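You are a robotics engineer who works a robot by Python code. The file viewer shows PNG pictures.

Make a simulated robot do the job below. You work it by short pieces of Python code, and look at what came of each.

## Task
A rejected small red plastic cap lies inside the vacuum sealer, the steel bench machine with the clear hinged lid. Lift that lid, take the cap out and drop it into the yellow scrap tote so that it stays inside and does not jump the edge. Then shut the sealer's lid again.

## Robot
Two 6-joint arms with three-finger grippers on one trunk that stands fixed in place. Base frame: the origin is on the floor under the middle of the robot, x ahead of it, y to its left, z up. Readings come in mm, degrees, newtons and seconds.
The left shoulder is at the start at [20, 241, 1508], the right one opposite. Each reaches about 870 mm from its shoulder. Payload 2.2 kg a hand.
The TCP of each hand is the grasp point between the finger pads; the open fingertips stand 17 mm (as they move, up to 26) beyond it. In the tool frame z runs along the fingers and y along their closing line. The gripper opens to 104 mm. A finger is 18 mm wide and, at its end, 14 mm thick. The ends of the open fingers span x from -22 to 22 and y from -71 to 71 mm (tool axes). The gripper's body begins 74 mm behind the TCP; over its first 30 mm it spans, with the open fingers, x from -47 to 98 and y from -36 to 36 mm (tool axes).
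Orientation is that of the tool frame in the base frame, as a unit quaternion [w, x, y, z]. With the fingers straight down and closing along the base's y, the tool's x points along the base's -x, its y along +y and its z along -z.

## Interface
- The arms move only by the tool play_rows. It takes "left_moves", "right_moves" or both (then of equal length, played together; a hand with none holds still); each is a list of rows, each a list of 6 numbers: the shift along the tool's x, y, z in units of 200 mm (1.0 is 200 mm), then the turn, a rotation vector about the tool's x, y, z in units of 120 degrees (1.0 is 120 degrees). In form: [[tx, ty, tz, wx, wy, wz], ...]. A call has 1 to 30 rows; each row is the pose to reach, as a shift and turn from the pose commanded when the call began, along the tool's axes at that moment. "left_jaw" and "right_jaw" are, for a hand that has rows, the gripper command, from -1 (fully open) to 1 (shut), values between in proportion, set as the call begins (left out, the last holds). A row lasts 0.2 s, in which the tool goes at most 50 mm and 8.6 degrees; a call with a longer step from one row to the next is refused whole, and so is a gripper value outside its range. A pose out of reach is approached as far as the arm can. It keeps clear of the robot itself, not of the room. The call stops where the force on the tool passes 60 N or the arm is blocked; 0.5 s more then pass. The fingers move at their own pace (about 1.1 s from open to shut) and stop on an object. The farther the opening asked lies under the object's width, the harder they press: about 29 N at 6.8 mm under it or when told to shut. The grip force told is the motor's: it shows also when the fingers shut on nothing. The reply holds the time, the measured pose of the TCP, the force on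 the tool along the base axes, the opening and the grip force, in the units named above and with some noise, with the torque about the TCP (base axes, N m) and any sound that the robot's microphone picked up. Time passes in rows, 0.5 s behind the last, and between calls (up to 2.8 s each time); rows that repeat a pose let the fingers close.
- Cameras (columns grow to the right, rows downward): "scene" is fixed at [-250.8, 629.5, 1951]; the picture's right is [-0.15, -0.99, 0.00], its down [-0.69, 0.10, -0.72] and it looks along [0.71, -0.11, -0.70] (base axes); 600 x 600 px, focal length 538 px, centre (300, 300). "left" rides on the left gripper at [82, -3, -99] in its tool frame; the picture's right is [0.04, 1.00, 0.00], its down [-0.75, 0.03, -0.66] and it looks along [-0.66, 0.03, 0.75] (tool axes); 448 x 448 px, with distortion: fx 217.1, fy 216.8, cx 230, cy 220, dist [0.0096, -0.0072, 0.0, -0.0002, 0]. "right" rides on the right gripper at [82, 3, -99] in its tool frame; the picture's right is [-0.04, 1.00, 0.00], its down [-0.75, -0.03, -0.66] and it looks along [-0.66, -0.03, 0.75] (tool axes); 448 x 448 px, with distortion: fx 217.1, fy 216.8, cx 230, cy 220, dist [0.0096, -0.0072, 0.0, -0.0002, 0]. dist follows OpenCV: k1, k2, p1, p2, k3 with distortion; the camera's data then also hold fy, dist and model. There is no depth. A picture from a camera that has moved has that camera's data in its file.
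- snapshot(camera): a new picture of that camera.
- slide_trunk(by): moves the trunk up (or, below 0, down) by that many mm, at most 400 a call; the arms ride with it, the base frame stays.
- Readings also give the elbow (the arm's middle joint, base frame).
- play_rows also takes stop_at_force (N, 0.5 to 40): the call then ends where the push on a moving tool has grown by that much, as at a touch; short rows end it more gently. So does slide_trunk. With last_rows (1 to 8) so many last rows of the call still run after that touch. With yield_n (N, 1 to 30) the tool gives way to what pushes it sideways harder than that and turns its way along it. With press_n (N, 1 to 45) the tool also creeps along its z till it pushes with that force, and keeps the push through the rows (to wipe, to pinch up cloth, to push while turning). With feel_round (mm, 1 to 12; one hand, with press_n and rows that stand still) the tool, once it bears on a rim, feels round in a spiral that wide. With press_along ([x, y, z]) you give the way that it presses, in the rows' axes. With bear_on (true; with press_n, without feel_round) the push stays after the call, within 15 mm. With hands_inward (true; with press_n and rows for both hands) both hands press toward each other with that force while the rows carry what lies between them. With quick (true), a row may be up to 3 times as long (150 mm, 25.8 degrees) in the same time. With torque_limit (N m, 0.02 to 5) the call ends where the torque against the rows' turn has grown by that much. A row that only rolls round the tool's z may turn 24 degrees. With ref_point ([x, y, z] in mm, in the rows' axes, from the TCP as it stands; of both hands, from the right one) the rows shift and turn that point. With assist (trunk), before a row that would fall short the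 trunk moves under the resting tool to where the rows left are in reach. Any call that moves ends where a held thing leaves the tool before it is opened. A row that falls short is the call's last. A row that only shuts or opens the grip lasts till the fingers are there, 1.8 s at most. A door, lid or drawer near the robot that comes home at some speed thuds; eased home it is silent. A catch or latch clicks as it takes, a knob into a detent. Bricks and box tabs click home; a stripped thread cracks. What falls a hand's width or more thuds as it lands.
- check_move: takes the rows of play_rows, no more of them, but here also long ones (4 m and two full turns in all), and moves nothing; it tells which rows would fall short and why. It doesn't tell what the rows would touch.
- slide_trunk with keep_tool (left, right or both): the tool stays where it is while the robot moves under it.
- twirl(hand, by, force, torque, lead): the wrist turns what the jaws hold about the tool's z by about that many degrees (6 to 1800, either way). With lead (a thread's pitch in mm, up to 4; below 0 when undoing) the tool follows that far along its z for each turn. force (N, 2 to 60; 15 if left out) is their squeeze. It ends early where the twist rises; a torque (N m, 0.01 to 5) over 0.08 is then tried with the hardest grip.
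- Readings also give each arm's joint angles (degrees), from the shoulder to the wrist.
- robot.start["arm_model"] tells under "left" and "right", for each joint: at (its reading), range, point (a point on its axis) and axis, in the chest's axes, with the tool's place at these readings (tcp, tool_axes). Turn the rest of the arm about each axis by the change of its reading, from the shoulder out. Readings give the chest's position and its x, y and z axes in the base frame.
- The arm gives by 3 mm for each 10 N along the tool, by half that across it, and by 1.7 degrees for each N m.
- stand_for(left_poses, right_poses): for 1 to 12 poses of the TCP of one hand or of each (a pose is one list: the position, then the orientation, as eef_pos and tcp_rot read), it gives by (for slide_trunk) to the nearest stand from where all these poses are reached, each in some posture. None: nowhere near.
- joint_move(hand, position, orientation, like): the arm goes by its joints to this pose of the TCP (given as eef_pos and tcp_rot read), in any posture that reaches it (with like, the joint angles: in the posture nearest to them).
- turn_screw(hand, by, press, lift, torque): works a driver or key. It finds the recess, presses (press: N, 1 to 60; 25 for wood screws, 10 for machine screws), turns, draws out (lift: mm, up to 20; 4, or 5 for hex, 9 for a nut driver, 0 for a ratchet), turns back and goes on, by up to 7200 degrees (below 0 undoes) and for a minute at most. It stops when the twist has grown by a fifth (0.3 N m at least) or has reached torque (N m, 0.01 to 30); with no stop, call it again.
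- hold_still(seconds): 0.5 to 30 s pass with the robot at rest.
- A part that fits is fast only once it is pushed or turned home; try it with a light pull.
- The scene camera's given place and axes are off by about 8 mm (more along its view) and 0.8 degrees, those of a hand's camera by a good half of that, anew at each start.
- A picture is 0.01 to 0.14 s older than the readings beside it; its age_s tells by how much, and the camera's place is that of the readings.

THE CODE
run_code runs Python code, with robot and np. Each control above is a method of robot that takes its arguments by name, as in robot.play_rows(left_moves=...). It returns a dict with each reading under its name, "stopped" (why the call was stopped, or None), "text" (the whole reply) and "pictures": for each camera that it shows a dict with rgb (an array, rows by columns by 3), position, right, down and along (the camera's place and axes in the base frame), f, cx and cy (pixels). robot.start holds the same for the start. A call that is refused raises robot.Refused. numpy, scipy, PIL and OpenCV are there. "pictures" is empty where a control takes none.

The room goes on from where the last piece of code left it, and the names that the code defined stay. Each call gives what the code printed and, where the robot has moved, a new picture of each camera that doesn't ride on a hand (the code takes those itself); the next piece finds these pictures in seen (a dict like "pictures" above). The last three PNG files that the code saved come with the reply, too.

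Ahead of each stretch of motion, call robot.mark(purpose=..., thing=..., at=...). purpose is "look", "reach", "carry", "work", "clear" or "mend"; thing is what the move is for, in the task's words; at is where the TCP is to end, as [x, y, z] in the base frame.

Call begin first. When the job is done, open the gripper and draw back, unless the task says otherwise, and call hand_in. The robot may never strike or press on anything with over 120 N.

Request:
begin()

```text
The code runs in /workdir/runs/start0.
time_s: 0.0
left_eef_pos: [321.1, 376.0, 1521.0]
left_tcp_rot: [0.0, 0.001, 1.0, -0.001]
left_ft_force: [0.6, -0.1, -1.2]
left_wrist_torque: [-0.02, 0.01, 0.01]
left_width: 103.8
left_finger_force: 0.0
left_joint angles: [7.7, 143.7, 0.0, 116.8, 142.9, -76.0, 15.9]
left_elbow: [11.2, 443.0, 1785.6]
right_eef_pos: [515.2, -240.7, 1115.7]
right_tcp_rot: [0.0, 0.001, 1.0, -0.001]
right_ft_force: [-0.3, -0.1, -0.1]
right_wrist_torque: [-0.02, 0.0, -0.03]
right_width: 103.9
right_finger_force: 0.1
right_joint angles: [29.3, 0.0, 0.0, 85.5, 0.0, -114.8, 0.0]
right_elbow: [215.6, -240.2, 1224.3]
trunk travel left (down, up): [-700.0, 42.0]
chest position: [-0.3, 0.1, 1508.1]
chest axes: [[1.0, 0.0, -0.0007], [0.0, 1.0, -0.0001], [0.0007, 0.0001, 1.0]]
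at 0 s; pictures: scene
```

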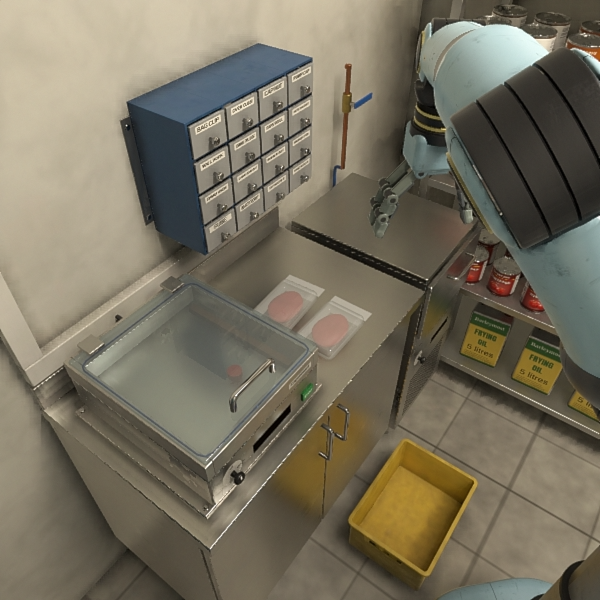

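```python
from PIL import Image
import json
print(robot.start.keys())
print(robot.start['text'])
print(robot.start['arm_model'])
pics={}
for c in ['scene','left','right']:
    r=robot.snapshot(camera=c)
    p=r['pictures'][c]
    pics[c]=p
    print(c,{k:v for k,v in p.items() if k!='rgb'})
    im=Image.fromarray(p['rgb']); im=im.resize((im.width*2,im.height*2),Image.LANCZOS); im.save(c+'0.png')
```

```text
dict_keys(['stopped', 'text', 'time_s', 'left_eef_pos', 'left_tcp_rot', 'left_ft_force', 'left_wrist_torque', 'left_width', 'left_finger_force', 'left_joint angles', 'left_elbow', 'right_eef_pos', 'right_tcp_rot', 'right_ft_force', 'right_wrist_torque', 'right_width', 'right_finger_force', 'right_joint angles', 'right_elbow', 'trunk travel left (down, up)', 'chest position', 'chest axes', 'pictures', 'arm_model'])
time_s: 0.0
left_eef_pos: [321.1, 376.0, 1521.0]
left_tcp_rot: [0.0, 0.001, 1.0, -0.001]
left_ft_force: [0.6, -0.1, -1.2]
left_wrist_torque: [-0.02, 0.01, 0.01]
left_width: 103.8
left_finger_force: 0.0
left_joint angles: [7.7, 143.7, 0.0, 116.8, 142.9, -76.0, 15.9]
left_elbow: [11.2, 443.0, 1785.6]
right_eef_pos: [515.2, -240.7, 1115.7]
right_tcp_rot: [0.0, 0.001, 1.0, -0.001]
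right_ft_force: [-0.3, -0.1, -0.1]
right_wrist_torque: [-0.02, 0.0, -0.03]
right_width: 103.9
right_finger_force: 0.1
right_joint angles: [29.3, 0.0, 0.0, 85.5, 0.0, -114.8, 0.0]
right_elbow: [215.6, -240.2, 1224.3]
trunk travel left (down, up): [-700.0, 42.0]
chest position: [-0.3, 0.1, 1508.1]
chest axes: [[1.0, 0.0, -0.0007], [0.0, 1.0, -0.0001], [0.0007, 0.0001, 1.0]]
{'left': {'at': [7.71, 143.74, 0.0, 116.81, 142.86, -76.0, 15.94], 'range': [[-66.0, 170.0], [-23.0, 147.0], [0.0, 0.0], [2.0, 144.0], [-164.0, 164.0], [-115.0, 115.0], [-172.0, 172.0]], 'point': [[19.5, 170.0, 0.3], [19.5, 241.0, 0.3], [8.4, 301.9, 82.6], [12.5, 444.0, 278.6], [117.8, 433.0, 277.8], [318.8, 375.5, 226.0], [318.9, 375.5, 171.0]], 'axis': [[0.0, -1.0, -0.0001], [0.9909, 0.0, 0.1344], [0.0, 0.0, 0.0], [0.0795, 0.8065, -0.5859], [-0.9333, 0.2667, 0.2405], [-0.2748, -0.9615, -0.0002], [-0.0015, 0.0002, 1.0]], 'slides': [False, False, False, False, False, False, False], 'tcp': [319.1, 375.5, 13.8], 'tool_axes': [[-1.0, 0.0002, -0.0015], [0.0002, 1.0, -0.0002], [0.0015, -0.0002, -1.0]]}, 'right': {'at': [29.33, 0.0, 0.0, 85.54, 0.0, -114.84, 0.0], 'range': [[-66.0, 170.0], [-23.0, 147.0], [0.0, 0.0], [2.0, 144.0], [-164.0, 164.0], [-115.0, 115.0], [-172.0, 172.0]], 'point': [[19.5, -170.4, 0.2], [19.5, -241.4, 0.2], [70.0, -241.4, -89.5], [214.2, -241.3, -284.0], [319.0, -241.3, -269.0], [514.4, -241.3, -178.3], [514.5, -241.3, -233.3]], 'axis': [[0.0, -1.0, -0.0001], [-0.8717, 0.0001, -0.4901], [0.0, 0.0, 0.0], [0.0, -1.0, -0.0001], [0.9071, 0.0, 0.4208], [0.0, -1.0, -0.0001], [0.0008, 0.0001, -1.0]], 'slides': [False, False, False, False, False, False, False], 'tcp': [514.6, -241.3, -390.5], 'tool_axes': [[-1.0, 0.0, -0.0008], [0.0, 1.0, 0.0001], [0.0008, 0.0001, -1.0]]}}
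scene {'position': array([-250.8,  629.5, 1951. ]), 'right': array([-0.1507, -0.9886,  0.    ]), 'down': array([-0.6871,  0.1048, -0.7189]), 'along': array([ 0.7107, -0.1084, -0.6951]), 'f': 537.8, 'cx': 300.0, 'cy': 300.0, 'age_s': 0.092}
left {'position': array([ 236.5,  372.1, 1619.7]), 'right': array([-3.990e-02,  9.992e-01,  4.000e-04]), 'down': array([0.7538, 0.0298, 0.6563]), 'along': array([ 0.6558,  0.0264, -0.7544]), 'f': 217.1, 'cx': 230.0, 'cy': 220.0, 'fy': 216.8, 'dist': array([ 0.0096, -0.0072,  0.    , -0.0002,  0.    ]), 'model': 'radial', 'age_s': 0.018}
right {'position': array([ 432.9, -237.2, 1215.4]), 'right': array([ 4.040e-02,  9.992e-01, -9.000e-04]), 'down': array([ 0.7545, -0.0299,  0.6556]), 'along': array([ 0.6551, -0.0271, -0.7551]), 'f': 217.1, 'cx': 230.0, 'cy': 220.0, 'fy': 216.8, 'dist': array([ 0.0096, -0.0072,  0.    , -0.0002,  0.    ]), 'model': 'radial', 'age_s': 0.031}
at 0 s; pictures: scene0.png, left0.png, right0.png
```

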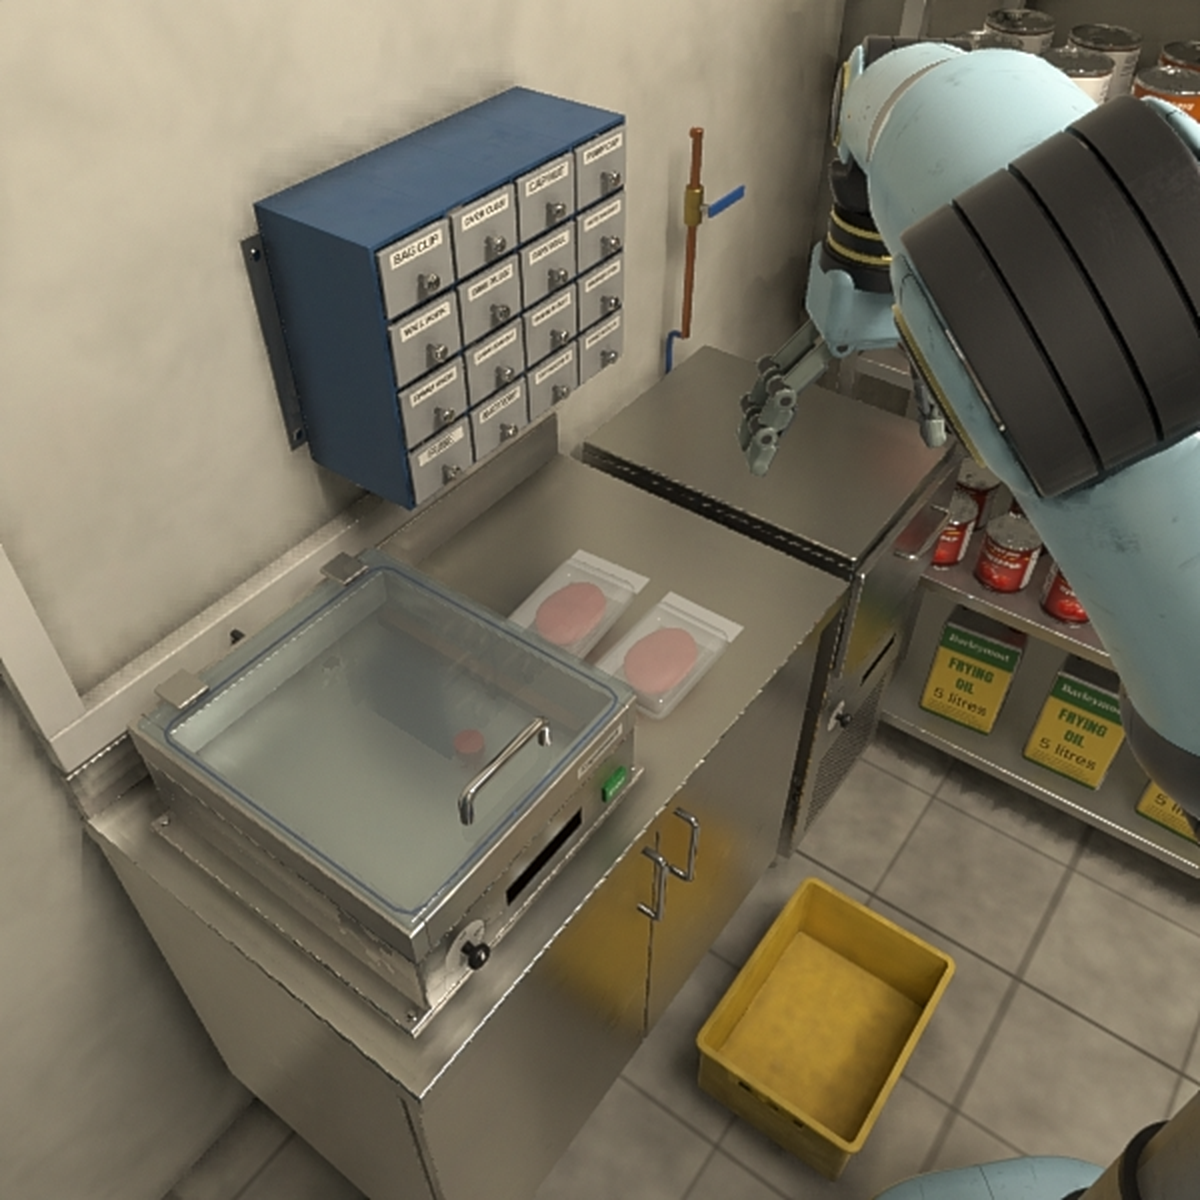

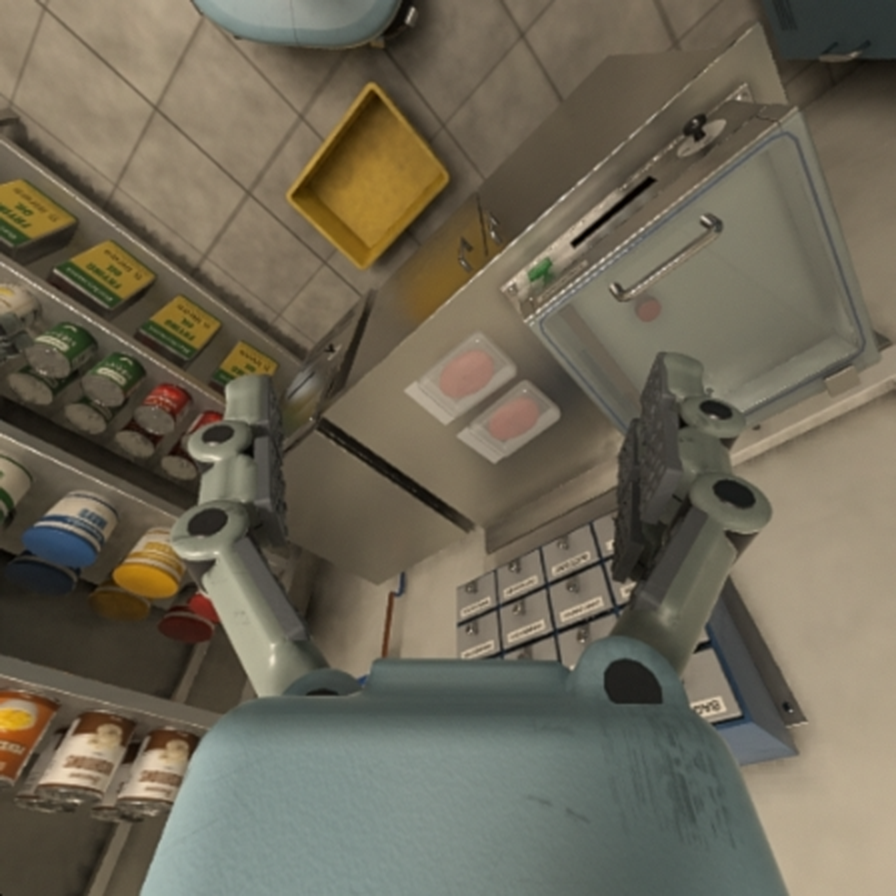

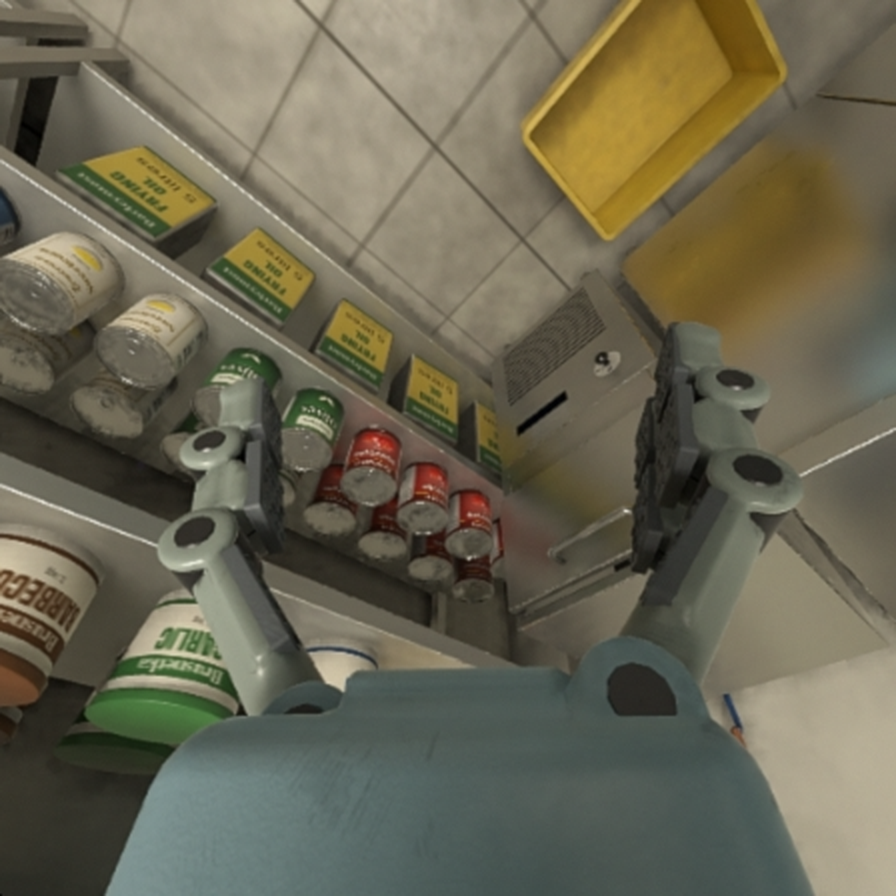

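```python
import cv2
from PIL import ImageDraw
from scipy.spatial.transform import Rotation as R, Slerp
np.set_printoptions(precision=2,suppress=True,linewidth=150)
def avgsnap(c,n=6):
    ps=[robot.snapshot(camera=c)['pictures'][c] for _ in range(n)]
    p=dict(ps[0]); p['rgb']=np.mean([q['rgb'].astype(float) for q in ps],0).round().astype(np.uint8)
    for k in ['position','right','down','along']: p[k]=np.mean([q[k] for q in ps],0)
    return p
def crop(p,x0,y0,x1,y1,s,name,grid=10,pts=None):
    im=Image.fromarray(p['rgb']).crop((x0,y0,x1,y1)).resize(((x1-x0)*s,(y1-y0)*s),Image.BICUBIC)
    d=ImageDraw.Draw(im)
    for x in range((x0//grid+1)*grid,x1,grid):
        d.line([((x-x0)*s,0),((x-x0)*s,8)],fill=(255,255,0)); d.text(((x-x0)*s-8,10),str(x),fill=(255,255,0))
    for y in range((y0//grid+1)*grid,y1,grid):
        d.line([(0,(y-y0)*s),(8,(y-y0)*s)],fill=(255,255,0)); d.text((10,(y-y0)*s-5),str(y),fill=(255,255,0))
    if pts is not None:
        for u,v in pts:
            X=(u-x0)*s;Y=(v-y0)*s
            d.ellipse([X-2,Y-2,X+2,Y+2],outline=(0,255,0))
    im.save(name)
def ray(p,u,v):
    if 'dist' in p:
        K=np.array([[p['f'],0,p['cx']],[0,p['fy'],p['cy']],[0,0,1]])
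        x,y=cv2.undistortPoints(np.array([[[u,v]]],float),K,np.array(p['dist']))[0,0]
    else:
        x=(u-p['cx'])/p['f'];y=(v-p['cy'])/p['f']
    d=p['along']+x*p['right']+y*p['down']
    return np.array(p['position']),d/np.linalg.norm(d)
def proj(p,X):
    d=np.array(X,float)-p['position']; z=d@p['along']; x=d@p['right']/z; y=d@p['down']/z
    if 'dist' in p:
        k1,k2,p1,p2,k3=p['dist']; r2=x*x+y*y; k=1+k1*r2+k2*r2*r2
        x,y=x*k+2*p1*x*y+p2*(r2+2*x*x), y*k+p1*(r2+2*y*y)+2*p2*x*y
    return np.array([p['cx']+p['f']*x,p['cy']+p.get('fy',p['f'])*y])
def tri(obs):
    A=np.zeros((3,3));b=np.zeros(3)
    for p,u,v in obs:
        o,d=ray(p,u,v);M=np.eye(3)-np.outer(d,d);A+=M;b+=M@o
    X=np.linalg.solve(A,b)
    return X,[round(float(np.linalg.norm(np.cross(X-ray(p,u,v)[0],ray(p,u,v)[1]))),1) for p,u,v in obs]
def onz(p,u,v,z):
    o,d=ray(p,u,v);return o+d*(z-o[2])/d[2]
S0=avgsnap('scene');L0=avgsnap('left');R0=avgsnap('right')
crop(S0,50,260,330,540,4,'a.png',20)
crop(L0,240,20,448,228,5,'b.png',20)
```

```text
at 0 s; pictures: a.png, b.png
```

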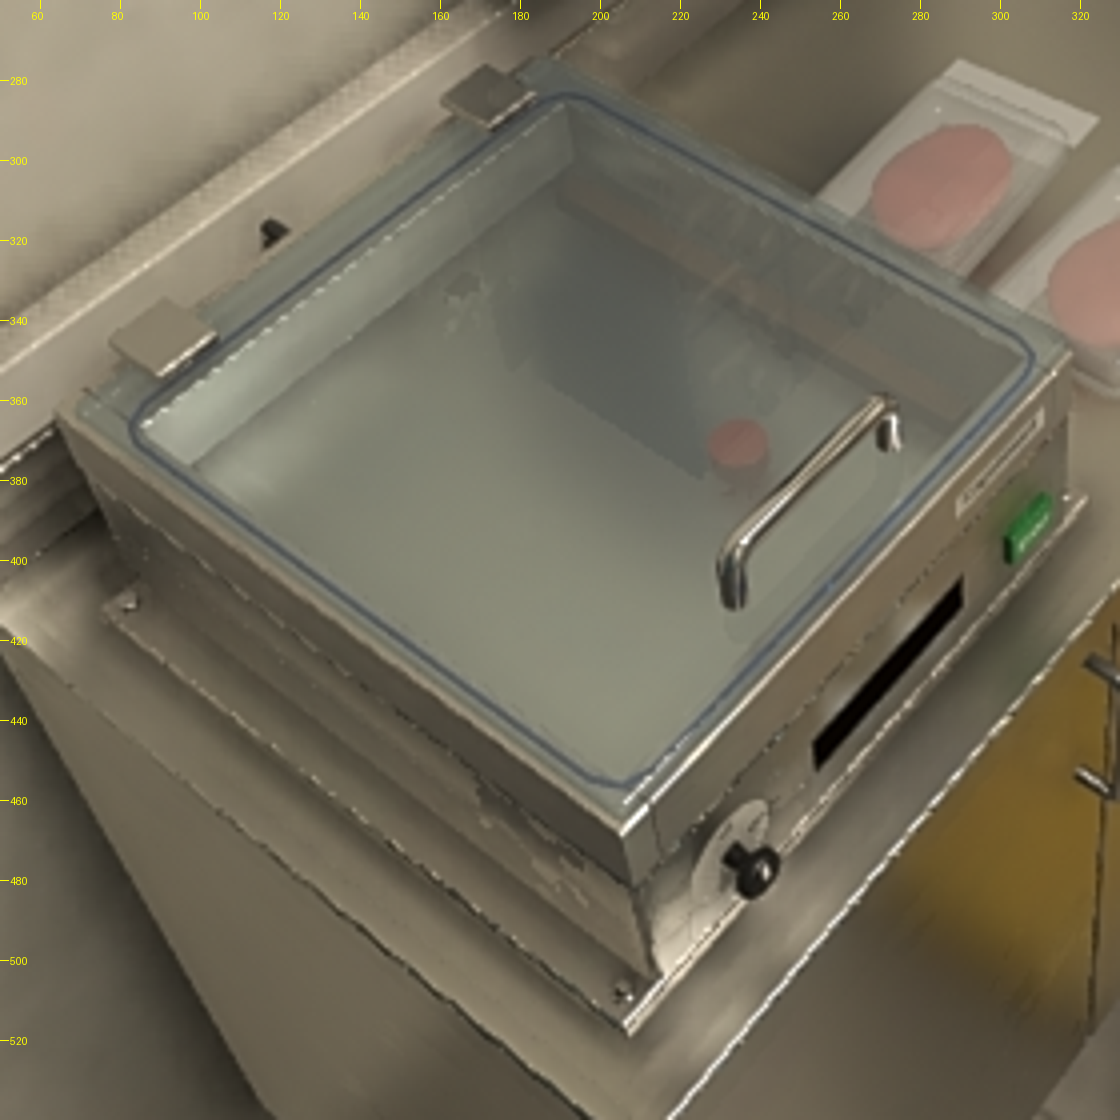

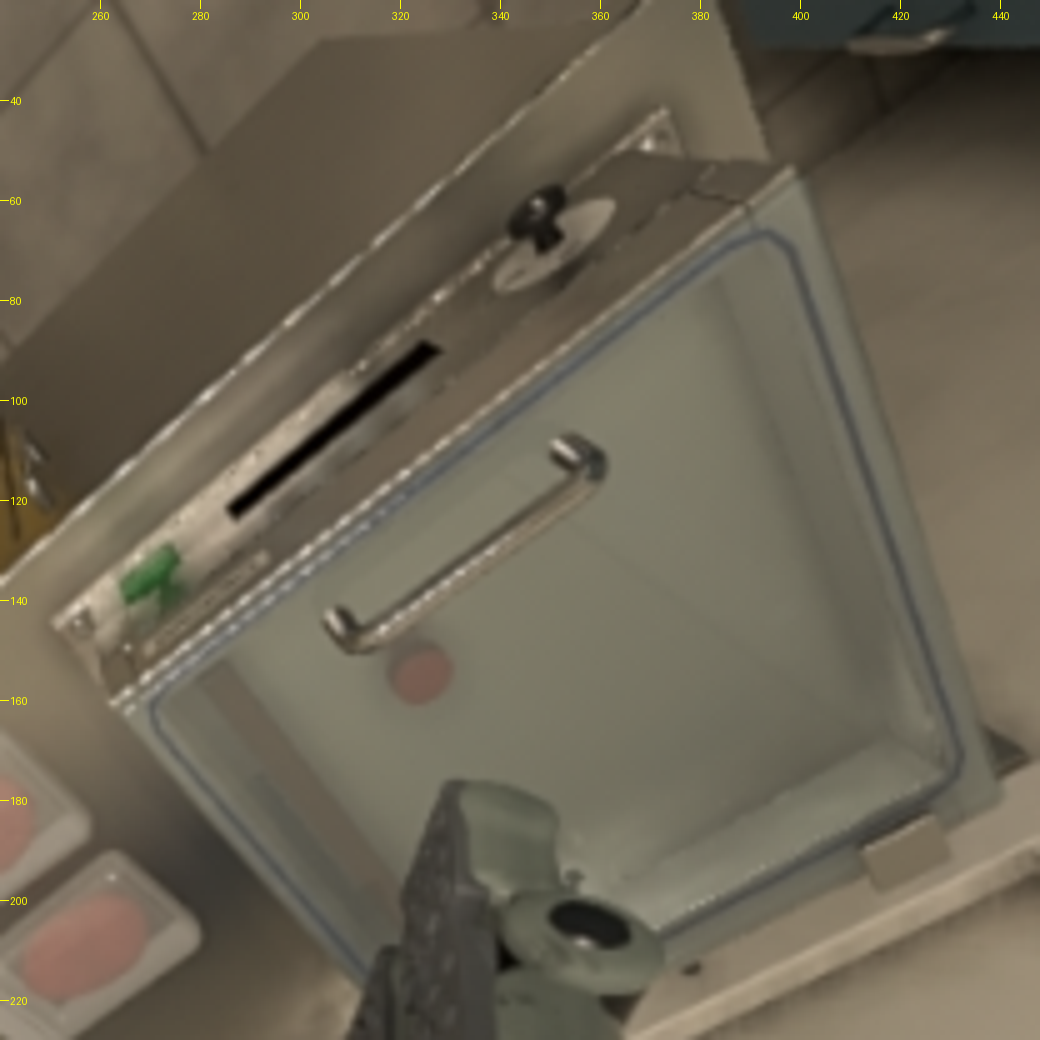

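```python
s=lambda X,Y:(S0,50+X/4,260+Y/4)
l=lambda X,Y:(L0,240+X/5,20+Y/5)
F={'footL':[s(735,600),l(565,448)],'footR':[s(890,445),l(338,620)],'cap':[s(738,442),l(422,677)],
'FL':[s(622,828),l(795,168)],'FR':[s(1072,352),l(110,703)],'hingeL':[s(163,338),l(905,853)],'stop':[s(272,233),l(692,968)],
'knob':[s(757,872),l(537,208)],'plateFL':[s(628,1030),l(665,108)],'plateFR':[s(1087,498),l(52,622)],
'barL':[s(730,555),l(598,468)],'barR':[s(886,400),l(355,648)],'green':[s(1030,527),l(148,572)],
'gasketFL':[s(620,785),l(772,236)],'gasketFR':[s(1032,358),l(153,712)],'gasketBL':[s(134,430),l(957,772)],'BL':[s(75,395),l(1001,797)],
'counterFL':[(S0,210,549),(L0,378,12)],'drain':[s(462,288),l(572,880)]}
P={}
for k,o in F.items():
    P[k],e=tri(o);print(k,P[k],e)
T={'t1':[(S0,405,440),(L0,182,134),(R0,304,120)],'t2':[(S0,477,482),(L0,144,98),(R0,261,64)],'t3':[(S0,426,576),(L0,186,41)],'t4':[(S0,348,520),(L0,225,88),(R0,394,37)]}
for k,o in T.items():
    P[k],e=tri(o);print(k,P[k],e)
crop(S0,0,200,220,420,5,'a.png',20)
crop(S0,320,400,520,600,5,'b.png',20)
crop(L0,80,0,280,160,5,'c.png',20)
```

```text
footL [ 364.49  665.05 1068.86] [1.5, 1.5]
footR [ 447.65  580.3  1070.62] [0.4, 0.4]
cap [ 499.87  658.58 1020.7 ] [2.2, 2.2]
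FL [ 258.47  723.79 1055.76] [1.6, 1.6]
FR [ 504.68  472.98 1058.45] [2.0, 2.0]
hingeL [ 577.14  960.47 1070.7 ] [2.5, 2.5]
stop [ 715.24  930.03 1009.39] [0.2, 0.2]
knob [283.89 668.79 950.98] [1.9, 1.9]
plateFL [242.04 742.39 892.73] [0.3, 0.3]
plateFR [525.22 455.27 896.58] [3.1, 3.1]
barL [ 363.88  663.92 1105.66] [2.1, 2.1]
barR [ 448.95  580.39 1104.35] [1.3, 1.3]
green [467.43 501.82 956.4 ] [1.2, 1.2]
gasketFL [ 280.88  724.9  1056.56] [0.4, 0.4]
gasketFR [ 508.25  496.36 1055.97] [0.5, 0.5]
gasketBL [ 531.13  974.92 1052.46] [1.6, 1.6]
BL [ 543.03 1001.22 1066.24] [5.7, 5.7]
counterFL [185.91 739.15 874.38] [1.2, 1.2]
drain [ 644.68  812.27 1012.03] [3.7, 3.7]
t1 [750.11  81.51 189.02] [2.3, 2.6, 4.9]
t2 [ 544.68 -117.84  196.54] [6.3, 7.3, 13.5]
t3 [285.53 151.66 180.91] [1.8, 1.8]
t4 [479.64 353.75 197.39] [7.6, 2.3, 9.8]
at 0 s; pictures: a.png, b.png, c.png
```

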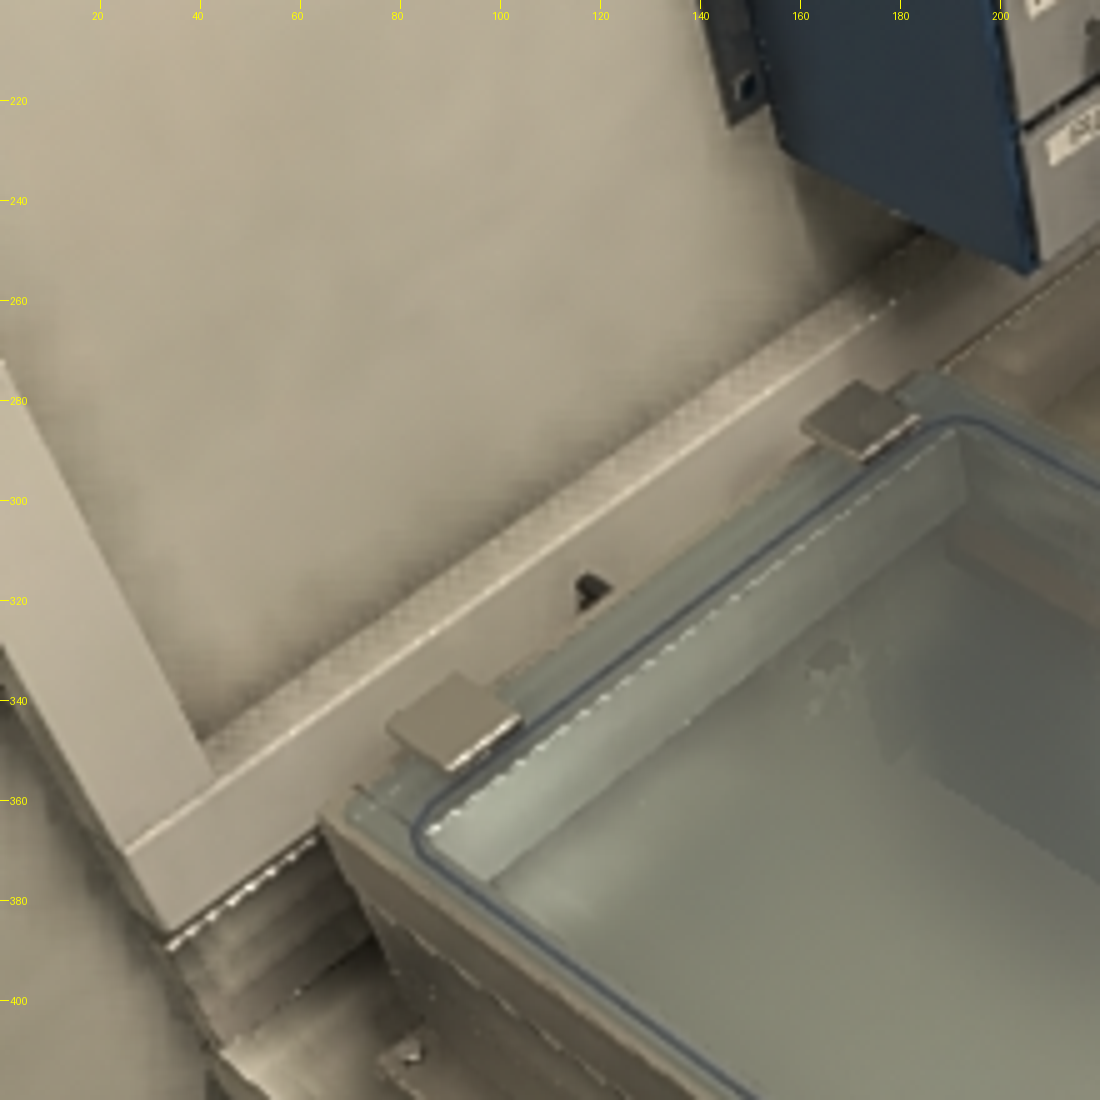

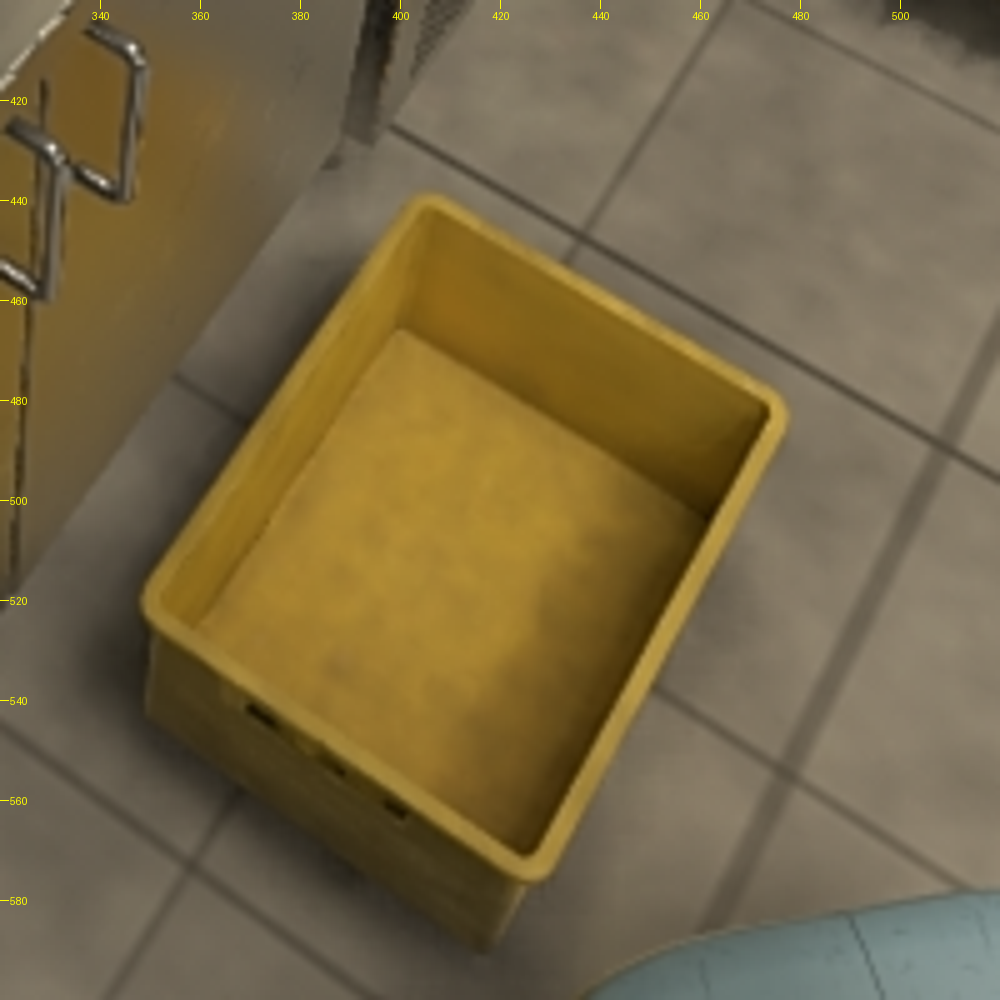

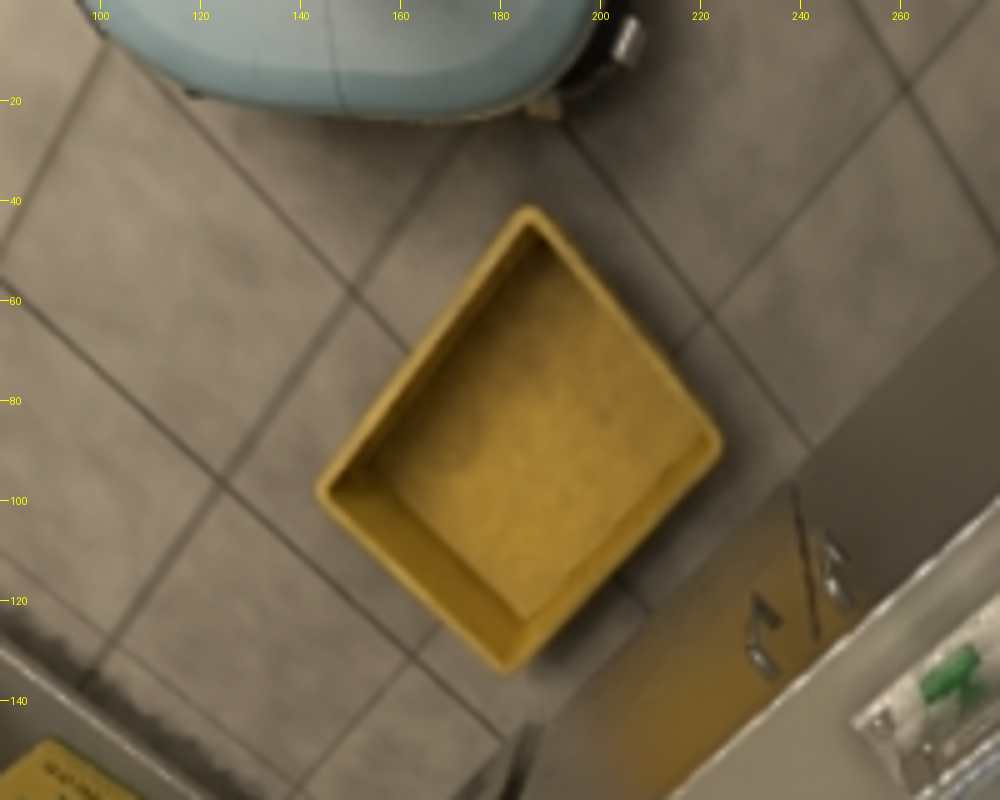

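```python
from scipy.optimize import least_squares
A=np.array([1,1,0])/2**.5; B=np.array([-1,1,0])/2**.5; Z=np.array([0,0,1.])
ab=lambda X:np.array([np.dot(X,A),np.dot(X,B),X[2]])
W=lambda a,b,z:a*A+b*B+z*Z
for k in P: print(k,ab(P[k]))
AM=robot.start['arm_model']
def fk(q,hand='left',cz=1508.1,full=False):
    m=AM[hand];Rm=np.eye(3);t=np.zeros(3);pts=[]
    for i in range(7):
        p=np.array(m['point'][i]);pts.append(Rm@p+t+[0,0,cz])
        if i==2: continue
        ax=np.array(m['axis'][i]);ax/=np.linalg.norm(ax)
        Ri=R.from_rotvec(ax*np.radians(q[i]-m['at'][i])).as_matrix()
        t=Rm@(p-Ri@p)+t;Rm=Rm@Ri
    pos=Rm@np.array(m['tcp'])+t+[0,0,cz];Rt=Rm@np.array(m['tool_axes']).T
    return (pos,Rt,pts) if full else (pos,Rt)
idx=[0,1,3,4,5,6]
def ik(pos,Rt,q0,hand='left',cz=1508.1):
    rg=np.array(AM[hand]['range'])[idx]
    def full(x): q=np.zeros(7);q[idx]=x;return q
    def f(x):
        p,r=fk(full(x),hand,cz);return np.r_[p-pos,200*R.from_matrix(r@Rt.T).as_rotvec()]
    s=least_squares(f,np.clip(np.array(q0,float)[idx],rg[:,0]+.01,rg[:,1]-.01),bounds=(rg[:,0],rg[:,1]),max_nfev=60)
    return full(s.x),np.linalg.norm(s.fun)
def allik(pos,Rt,hand='left',cz=1508.1,n=25):
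    rg=np.array(AM[hand]['range']);out=[];rs=np.random.RandomState(0)
    for i in range(n):
        q,e=ik(pos,Rt,rs.uniform(rg[:,0],rg[:,1]),hand,cz)
        if e<1 and not any(np.abs(q-o).max()<3 for o in out): out.append(q)
    return out
def Rp(p,sg=1):
    p=np.radians(p);z=np.cos(p)*A-np.sin(p)*Z;x=sg*B;return np.c_[x,np.cross(z,x),z]
H=np.array([1095,1060.]);h0=np.array([727.3,1105.])
def hpos(th,b=152.6):
    t=np.radians(th);d=h0-H
    return W(H[0]+d[0]*np.cos(t)+d[1]*np.sin(t),b,H[1]-d[0]*np.sin(t)+d[1]*np.cos(t))
for th,p in [(0,45),(0,60),(30,60),(55,55),(60,55)]:
    print(th,p,hpos(th))
    for q in allik(hpos(th),Rp(p)): print('   ',q,fk(q,full=True)[2][3])
print('cap')
for p in [90,75]:
  for q in allik(P['cap'],Rp(p)): print(p,'   ',q,fk(q,full=True)[2][3])
```

```text
footL [ 728.    212.53 1068.86]
footR [ 726.87   93.8  1070.62]
cap [ 819.15  112.23 1020.7 ]
FL [ 694.56  329.04 1055.76]
FR [ 691.31  -22.41 1058.45]
hingeL [1087.25  271.06 1070.7 ]
stop [1163.38  151.88 1009.39]
knob [673.64 272.17 950.98]
plateFL [696.1  353.79 892.73]
plateFR [693.31 -49.47 896.58]
barL [ 726.77  212.16 1105.66]
barR [ 727.85   92.94 1104.35]
green [685.36  24.32 956.4 ]
gasketFL [ 711.2   313.97 1056.56]
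gasketFR [ 710.37   -8.41 1055.97]
gasketBL [1064.94  313.8  1052.46]
BL [1091.94  323.99 1066.24]
counterFL [654.12 391.2  874.38]
drain [1030.22  118.5  1012.03]
t1 [ 588.05 -472.77  189.02]
t2 [ 301.82 -468.47  196.54]
t3 [309.14 -94.66 180.91]
t4 [589.3  -89.01 197.39]
0 45 [ 406.37  622.18 1105.  ]
    [-18.75  61.44   0.   100.9   14.54 -56.02 -16.39] [  -4.37  542.41 1343.2 ]
    [-65.41 118.59   0.   100.9    8.41 -42.42  58.92] [ 181.45  542.37 1549.09]
0 60 [ 406.37  622.18 1105.  ]
    [ -11.26   63.19    0.     95.54 -143.04   63.34  147.93] [  19.19  547.29 1350.62]
    [ -59.09  116.81    0.     95.54 -139.91   26.36 -153.14] [ 167.88  547.33 1561.8 ]
    [-11.26  63.21   0.    95.53  36.98 -63.32 -32.08] [  19.19  547.34 1350.71]
    [-59.09 116.81   0.    95.53  40.12 -26.35  26.83] [ 167.91  547.31 1561.82]
30 60 [ 457.12  672.93 1282.82]
    [  11.38   72.48    0.     89.9  -128.54   79.83  134.68] [  69.79  568.26 1413.1 ]
    [ 11.37  72.49   0.    89.89  51.48 -79.82 -45.32] [  69.75  568.29 1413.19]
    [-24.57 107.52   0.    89.89  78.75 -47.02 -28.65] [  90.12  568.28 1589.69]
55 55 [ 543.31  759.12 1387.01]
    [  59.65   50.87    0.     53.32 -160.27   85.81  100.91] [ 221.84  507.21 1425.31]
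    [ 59.64  50.89   0.    53.32  19.75 -85.81 -79.09] [ 221.78  507.25 1425.31]
    [-46.03 129.12   0.    53.32 130.94 -38.56 -65.56] [ 196.4   507.3  1636.85]
60 55 [ 563.93  779.74 1400.94]
    [-57.84 133.08   0.    35.15 -29.5   44.45 100.61] [ 234.11  491.68 1607.44]
    [ 74.26  46.93   0.    35.17  10.01 -78.87 -86.02] [ 253.41  491.65 1474.2 ]
    [-57.83 133.07   0.    35.16 150.49 -44.45 -79.4 ] [ 234.06  491.72 1607.45]
cap
75     [  35.96   37.79    0.     35.83 -153.89   65.48  105.93] [ 203.5   451.29 1306.82]
75     [ 35.95  37.8    0.    35.84  26.13 -65.48 -74.08] [ 203.44  451.33 1306.81]
at 0 s; pictures: none, as the robot has not moved
```

```python
def quat(Rm):
    x,y,z,w=R.from_matrix(Rm).as_quat();return [float(w),float(x),float(y),float(z)]
def Rq(q): return R.from_quat([q[1],q[2],q[3],q[0]]).as_matrix()
q0=np.array(robot.start['left_joint angles'])
Rg=Rp(55);pre=hpos(0)-90*Rg[:,2]
qp,e=ik(pre,Rg,[-11,63,0,95,37,-63,-32]);print(pre,qp,e)
for t in np.linspace(0,1,11):
    p,r,pts=fk(q0+(qp-q0)*t,full=True);print(round(t,1),ab(p),r[:,2],pts[3])
# blue cabinet, shelf
print('cab mount screw',[ab(x) if i==0 else x for i,x in enumerate(tri([(S0,149,217),(L0,394,353)]))])
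print('cab BAG CLIP label',ab(tri([(S0,197,130),(L0,361,353)])[0]))
for z in [150,200,250,300]:
    for pit in [90,70,55]:
        zz=np.cos(np.radians(pit))*np.array([1,0,0.])-np.sin(np.radians(pit))*Z; y=np.array([0,1.,0]);Rt=np.c_[np.cross(y,zz),y,zz]
        print(z,pit,robot.stand_for(left_poses=[[500,130,z]+quat(Rt)])['text'][:150].replace('\n',' '))
crop(S0,400,180,600,450,4,'a.png',20)
crop(R0,0,0,448,340,3,'b.png',20)
crop(L0,0,40,220,440,3,'c.png',20)
```

```text
[ 369.87  585.68 1178.72] [-29.51  90.02   0.   113.85  37.54 -62.35   1.96] 22.01594139700236
0.0 [ 491.08   39.78 1521.8 ] [ 0. -0. -1.] [  12.57  444.19 1786.56]
0.1 [ 527.08   49.3  1490.21] [ 0.02  0.07 -1.  ] [  32.04  469.18 1766.25]
0.2 [ 560.52   58.02 1456.88] [ 0.04  0.13 -0.99] [  48.85  492.16 1742.42]
0.3 [ 590.79   66.28 1422.04] [ 0.07  0.19 -0.98] [  62.5   512.94 1715.54]
0.4 [ 617.39   74.45 1386.03] [ 0.1   0.24 -0.97] [  72.56  531.33 1686.16]
0.5 [ 639.88   82.91 1349.23] [ 0.14  0.28 -0.95] [  78.7   547.18 1654.88]
0.6 [ 657.91   92.01 1312.14] [ 0.18  0.33 -0.93] [  80.68  560.34 1622.36]
0.7 [ 671.23  102.03 1275.24] [ 0.23  0.36 -0.9 ] [  78.37  570.7  1589.26]
0.8 [ 679.67  113.19 1239.09] [ 0.27  0.4  -0.88] [  71.75  578.17 1556.3 ]
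0.9 [ 683.13  125.64 1204.19] [ 0.31  0.43 -0.85] [  60.91  582.68 1524.14]
1.0 [ 681.59  139.4  1171.08] [ 0.35  0.46 -0.82] [  46.03  584.19 1493.48]
cab mount screw [array([ 997.47,   62.74, 1414.18]), [77.1, 77.1]]
cab BAG CLIP label [1019.81  -56.91 1453.08]
150 90 by: None
150 70 by: None
150 55 by: None
200 90 by: None
200 70 by: None
200 55 by: None
250 90 by: -600.0
250 70 by: None
250 55 by: None
300 90 by: None
300 70 by: None
300 55 by: None
at 0 s; pictures: scene, a.png, b.png, c.png
```

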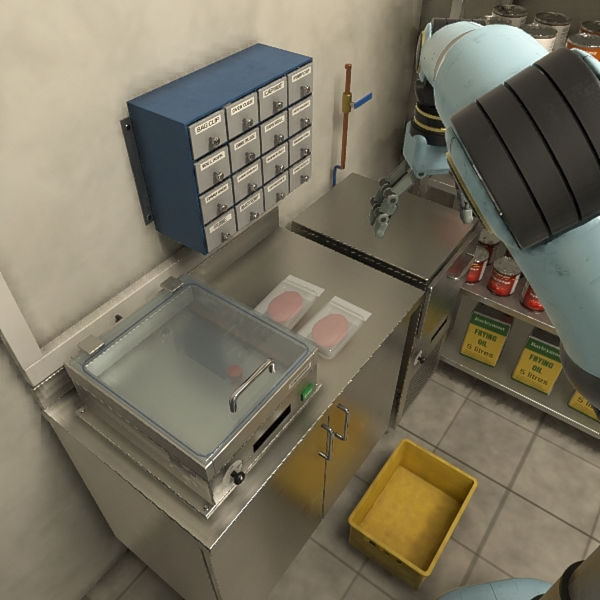

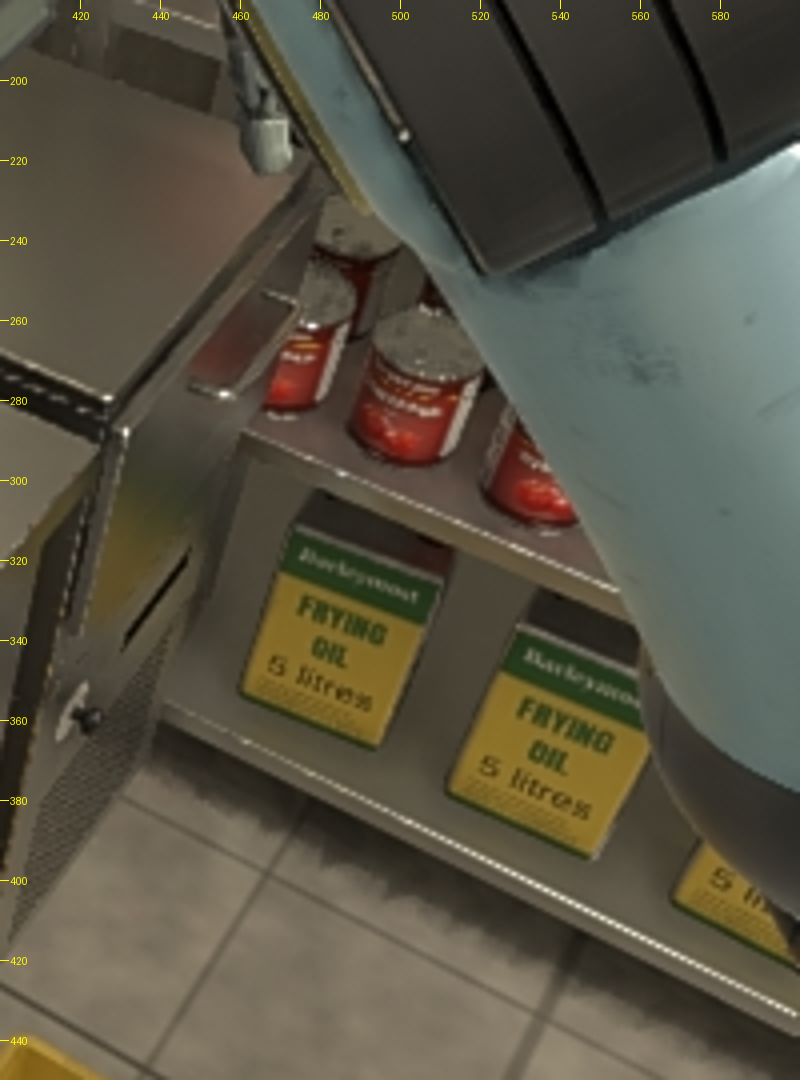

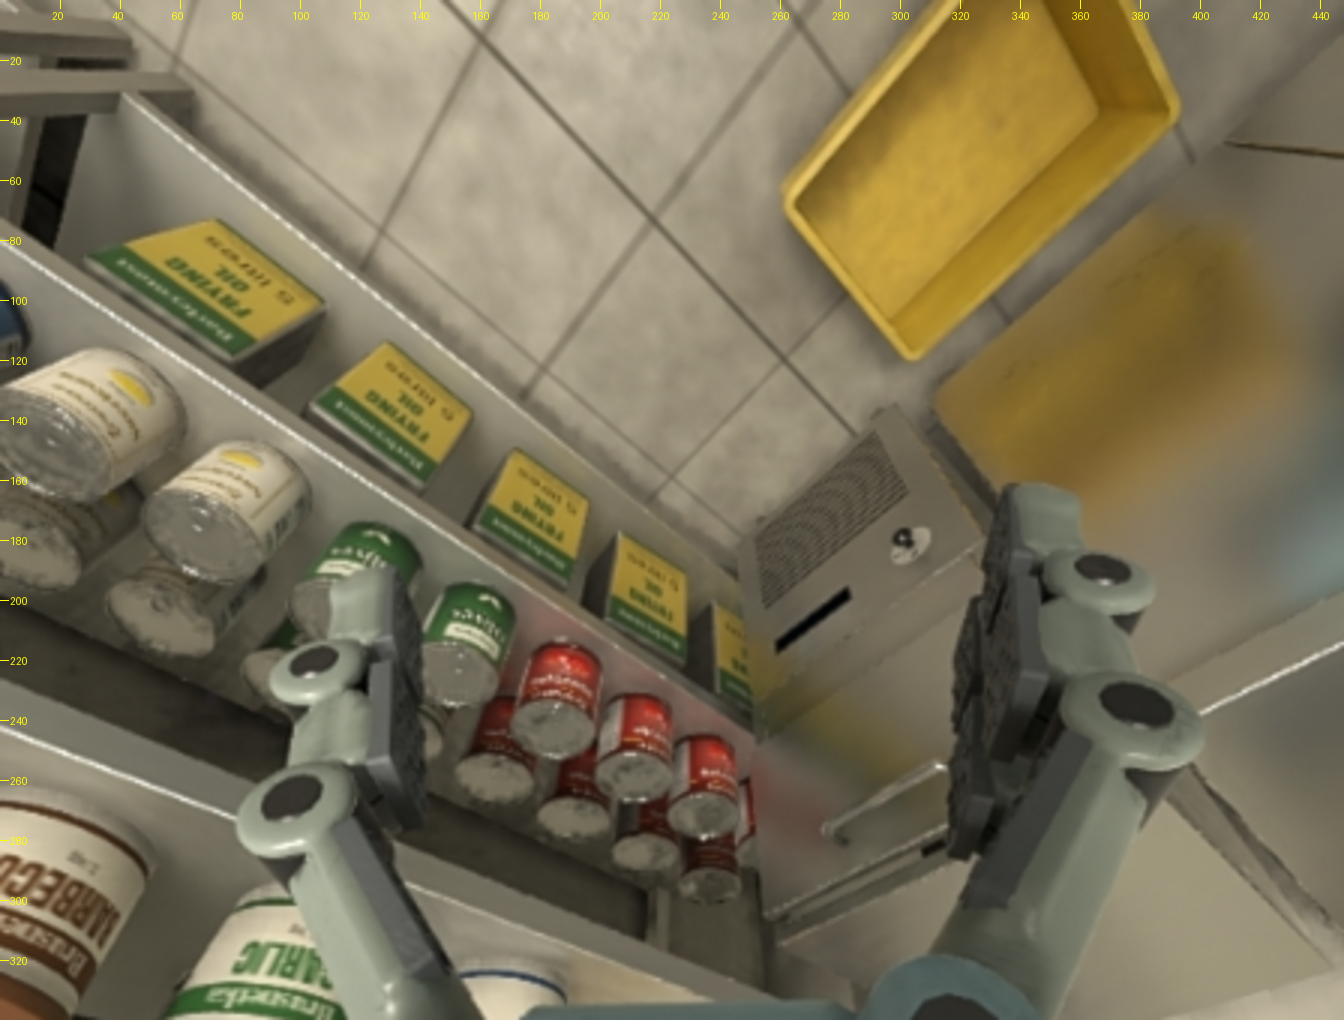

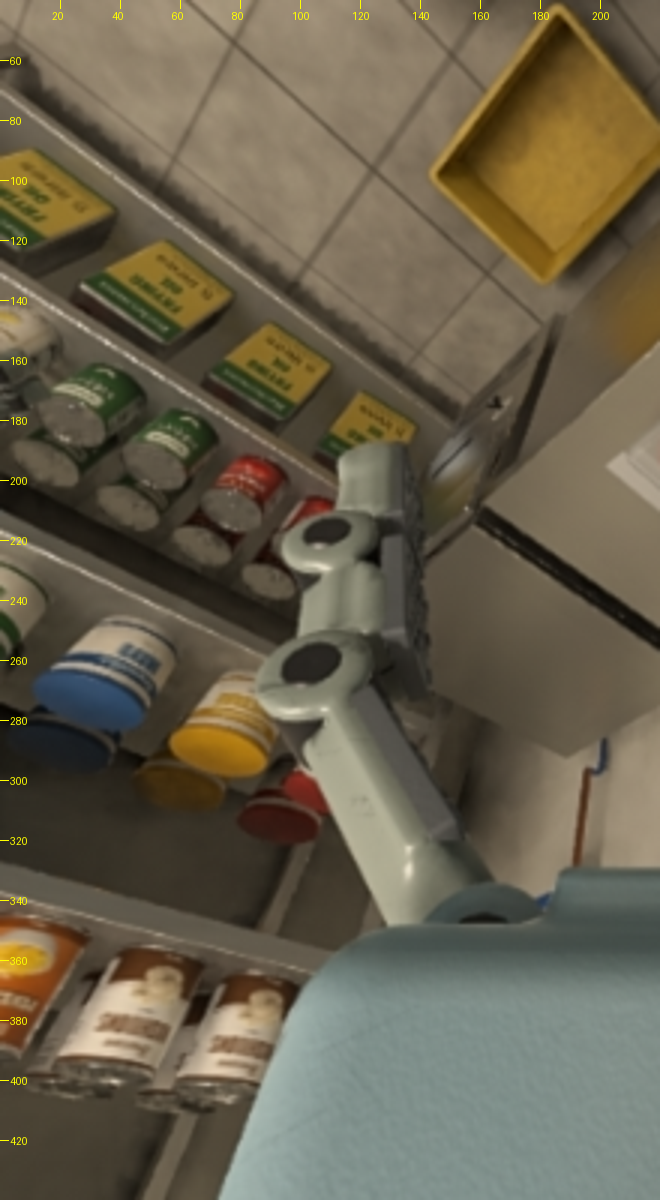

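```python
Rpre=Rp(68);pre=hpos(0)+W(-28,0,82)
qp,e=ik(pre,Rpre,[-11,63,0,95,37,-63,-32]);print(pre,qp,e)
for t in np.linspace(0,1,6):
    p,r,pts=fk(q0+(qp-q0)*t,full=True);print(round(t,1),ab(p),r[:,2],pts[3])
assert e<1
robot.mark(purpose='reach',thing="handle of the sealer's lid",at=[float(v) for v in hpos(0)])
r=robot.joint_move(hand='left',position=[float(v) for v in pre],orientation=quat(Rpre),like=[float(v) for v in qp])
print(r['text'])
L1=avgsnap('left')
crop(L1,0,0,448,448,2,'a.png',20,pts=[proj(L1,P[k]) for k in ['footL','footR','barL','barR','cap','FR','gasketFR','green']])
```

```text
[ 386.58  602.38 1187.  ] [-21.37  90.01   0.   102.85  63.37 -60.91 -21.69] 8.493539751765379
0.0 [ 491.08   39.78 1521.8 ] [ 0. -0. -1.] [  12.57  444.19 1786.56]
0.2 [ 557.69   48.39 1472.84] [ 0.07  0.05 -1.  ] [  42.19  492.17 1743.15]
0.4 [ 616.01   61.04 1412.67] [ 0.13  0.1  -0.99] [  62.38  531.34 1688.88]
0.6 [ 662.07   80.8  1342.78] [ 0.18  0.15 -0.97] [  70.75  560.35 1627.13]
0.8 [ 692.11  109.6  1265.64] [ 0.22  0.21 -0.95] [  65.98  578.18 1561.88]
1.0 [ 702.84  147.92 1184.73] [ 0.24  0.27 -0.93] [  47.87  584.19 1497.35]
Traceback (most recent call last):
  File "code6", line 6, in <module>
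    assert e<1
           ^^^
AssertionError
at 0 s; pictures: none, as the robot has not moved
```

```python
for p_,da,dz in [(78,-15,80),(75,-18,75),(80,-12,85)]:
    print(p_,ik(hpos(0,145)+W(da,0,dz),Rp(p_),[-11,63,0,95,37,-63,-32]))
for pa,pb in [(70,55),(65,55),(60,60)]:
    q=np.array([-11,63,0,95,37,-63,-32.])
    print(pa,pb)
    for th in range(0,61,6):
        q,e=ik(hpos(th,145),Rp(pa+(pb-pa)*th/60),q);print('  ',th,q,round(e,1))
```

```text
78 (array([  0.93,  69.99,   0.  ,  93.28,  61.14, -84.06, -41.61]), np.float64(4.5223579946724353e-13))
75 (array([ -4.14,  73.08,   0.  ,  96.26,  60.91, -78.39, -37.56]), np.float64(2.83631531083899e-12))
80 (array([  4.6 ,  68.  ,   0.  ,  91.01,  60.92, -88.02, -44.25]), np.float64(5.9500957960190954e-12))
70 55
   0 [ -1.71  59.14   0.    89.22  44.77 -73.81 -43.35] 0.0
   6 [ -2.24  64.62   0.    92.41  48.37 -74.43 -40.43] 0.0
   12 [ -1.2   69.15   0.    93.81  51.5  -75.18 -39.16] 0.0
   18 [  2.19  71.51   0.    93.47  53.17 -77.11 -40.13] 0.0
   24 [  8.53  70.84   0.    91.43  52.32 -80.91 -43.61] 0.0
   30 [ 17.23  67.7    0.    87.74  48.74 -85.71 -49.16] 0.0
   36 [ 27.14  63.38   0.    82.36  43.01 -89.83 -56.02] 0.0
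   42 [ 37.5   58.77   0.    75.22  35.85 -91.99 -63.56] 0.0
   48 [ 48.2   54.3    0.    65.99  27.87 -91.45 -71.21] 0.0
   54 [ 59.74  50.13   0.    53.79  19.35 -87.65 -78.57] 0.0
   60 [ 74.5   46.18   0.    35.1    9.34 -78.87 -85.5 ] 0.0
65 55
   0 [ -5.76  60.45   0.    92.63  40.85 -69.14 -38.38] 0.0
   6 [ -6.46  66.6    0.    95.53  45.13 -69.71 -35.36] 0.0
   12 [ -5.76  71.91   0.    96.68  49.26 -70.15 -34.03] 0.0
   18 [ -2.57  74.79   0.    96.1   52.09 -71.9  -35.29] 0.0
   24 [  4.25  73.8    0.    93.82  52.11 -76.25 -39.65] 0.0
   30 [ 13.86  69.87   0.    89.86  48.99 -82.13 -46.25] 0.0
   36 [ 24.62  64.81   0.    84.21  43.5  -87.31 -53.97] 0.0
   42 [ 35.69  59.66   0.    76.76  36.44 -90.38 -62.16] 0.0
   48 [ 46.97  54.8    0.    67.18  28.41 -90.6  -70.36] 0.0
   54 [ 59.06  50.35   0.    54.54  19.72 -87.36 -78.17] 0.0
   60 [ 74.5   46.18   0.    35.1    9.34 -78.87 -85.5 ] 0.0
60 60
   0 [ -9.37  61.23   0.    95.5   35.65 -65.11 -33.18] 0.0
   6 [ -9.93  68.02   0.    97.96  41.25 -66.04 -30.55] 0.0
   12 [ -9.15  73.95   0.    98.63  46.9  -66.62 -29.75] 0.0
   18 [ -5.45  76.85   0.    97.5   51.18 -68.85 -32.13] 0.0
   24 [  2.74  74.88   0.    94.58  51.95 -74.64 -38.2 ] 0.0
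   30 [ 13.86  69.87   0.    89.86  48.99 -82.13 -46.25] 0.0
   36 [ 25.89  64.09   0.    83.3   43.28 -88.58 -55.01] 0.0
   42 [ 38.1   58.47   0.    74.69  35.64 -92.51 -64.01] 0.0
   48 [ 50.67  53.31   0.    63.49  26.68 -93.07 -72.9 ] 0.0
   54 [ 64.77  48.63   0.    47.97  16.47 -89.29 -81.28] 0.0
   60 [ 92.05  43.84   0.    10.56  -1.91 -71.85 -89.12] 1.1
at 0 s; pictures: none, as the robot has not moved
```

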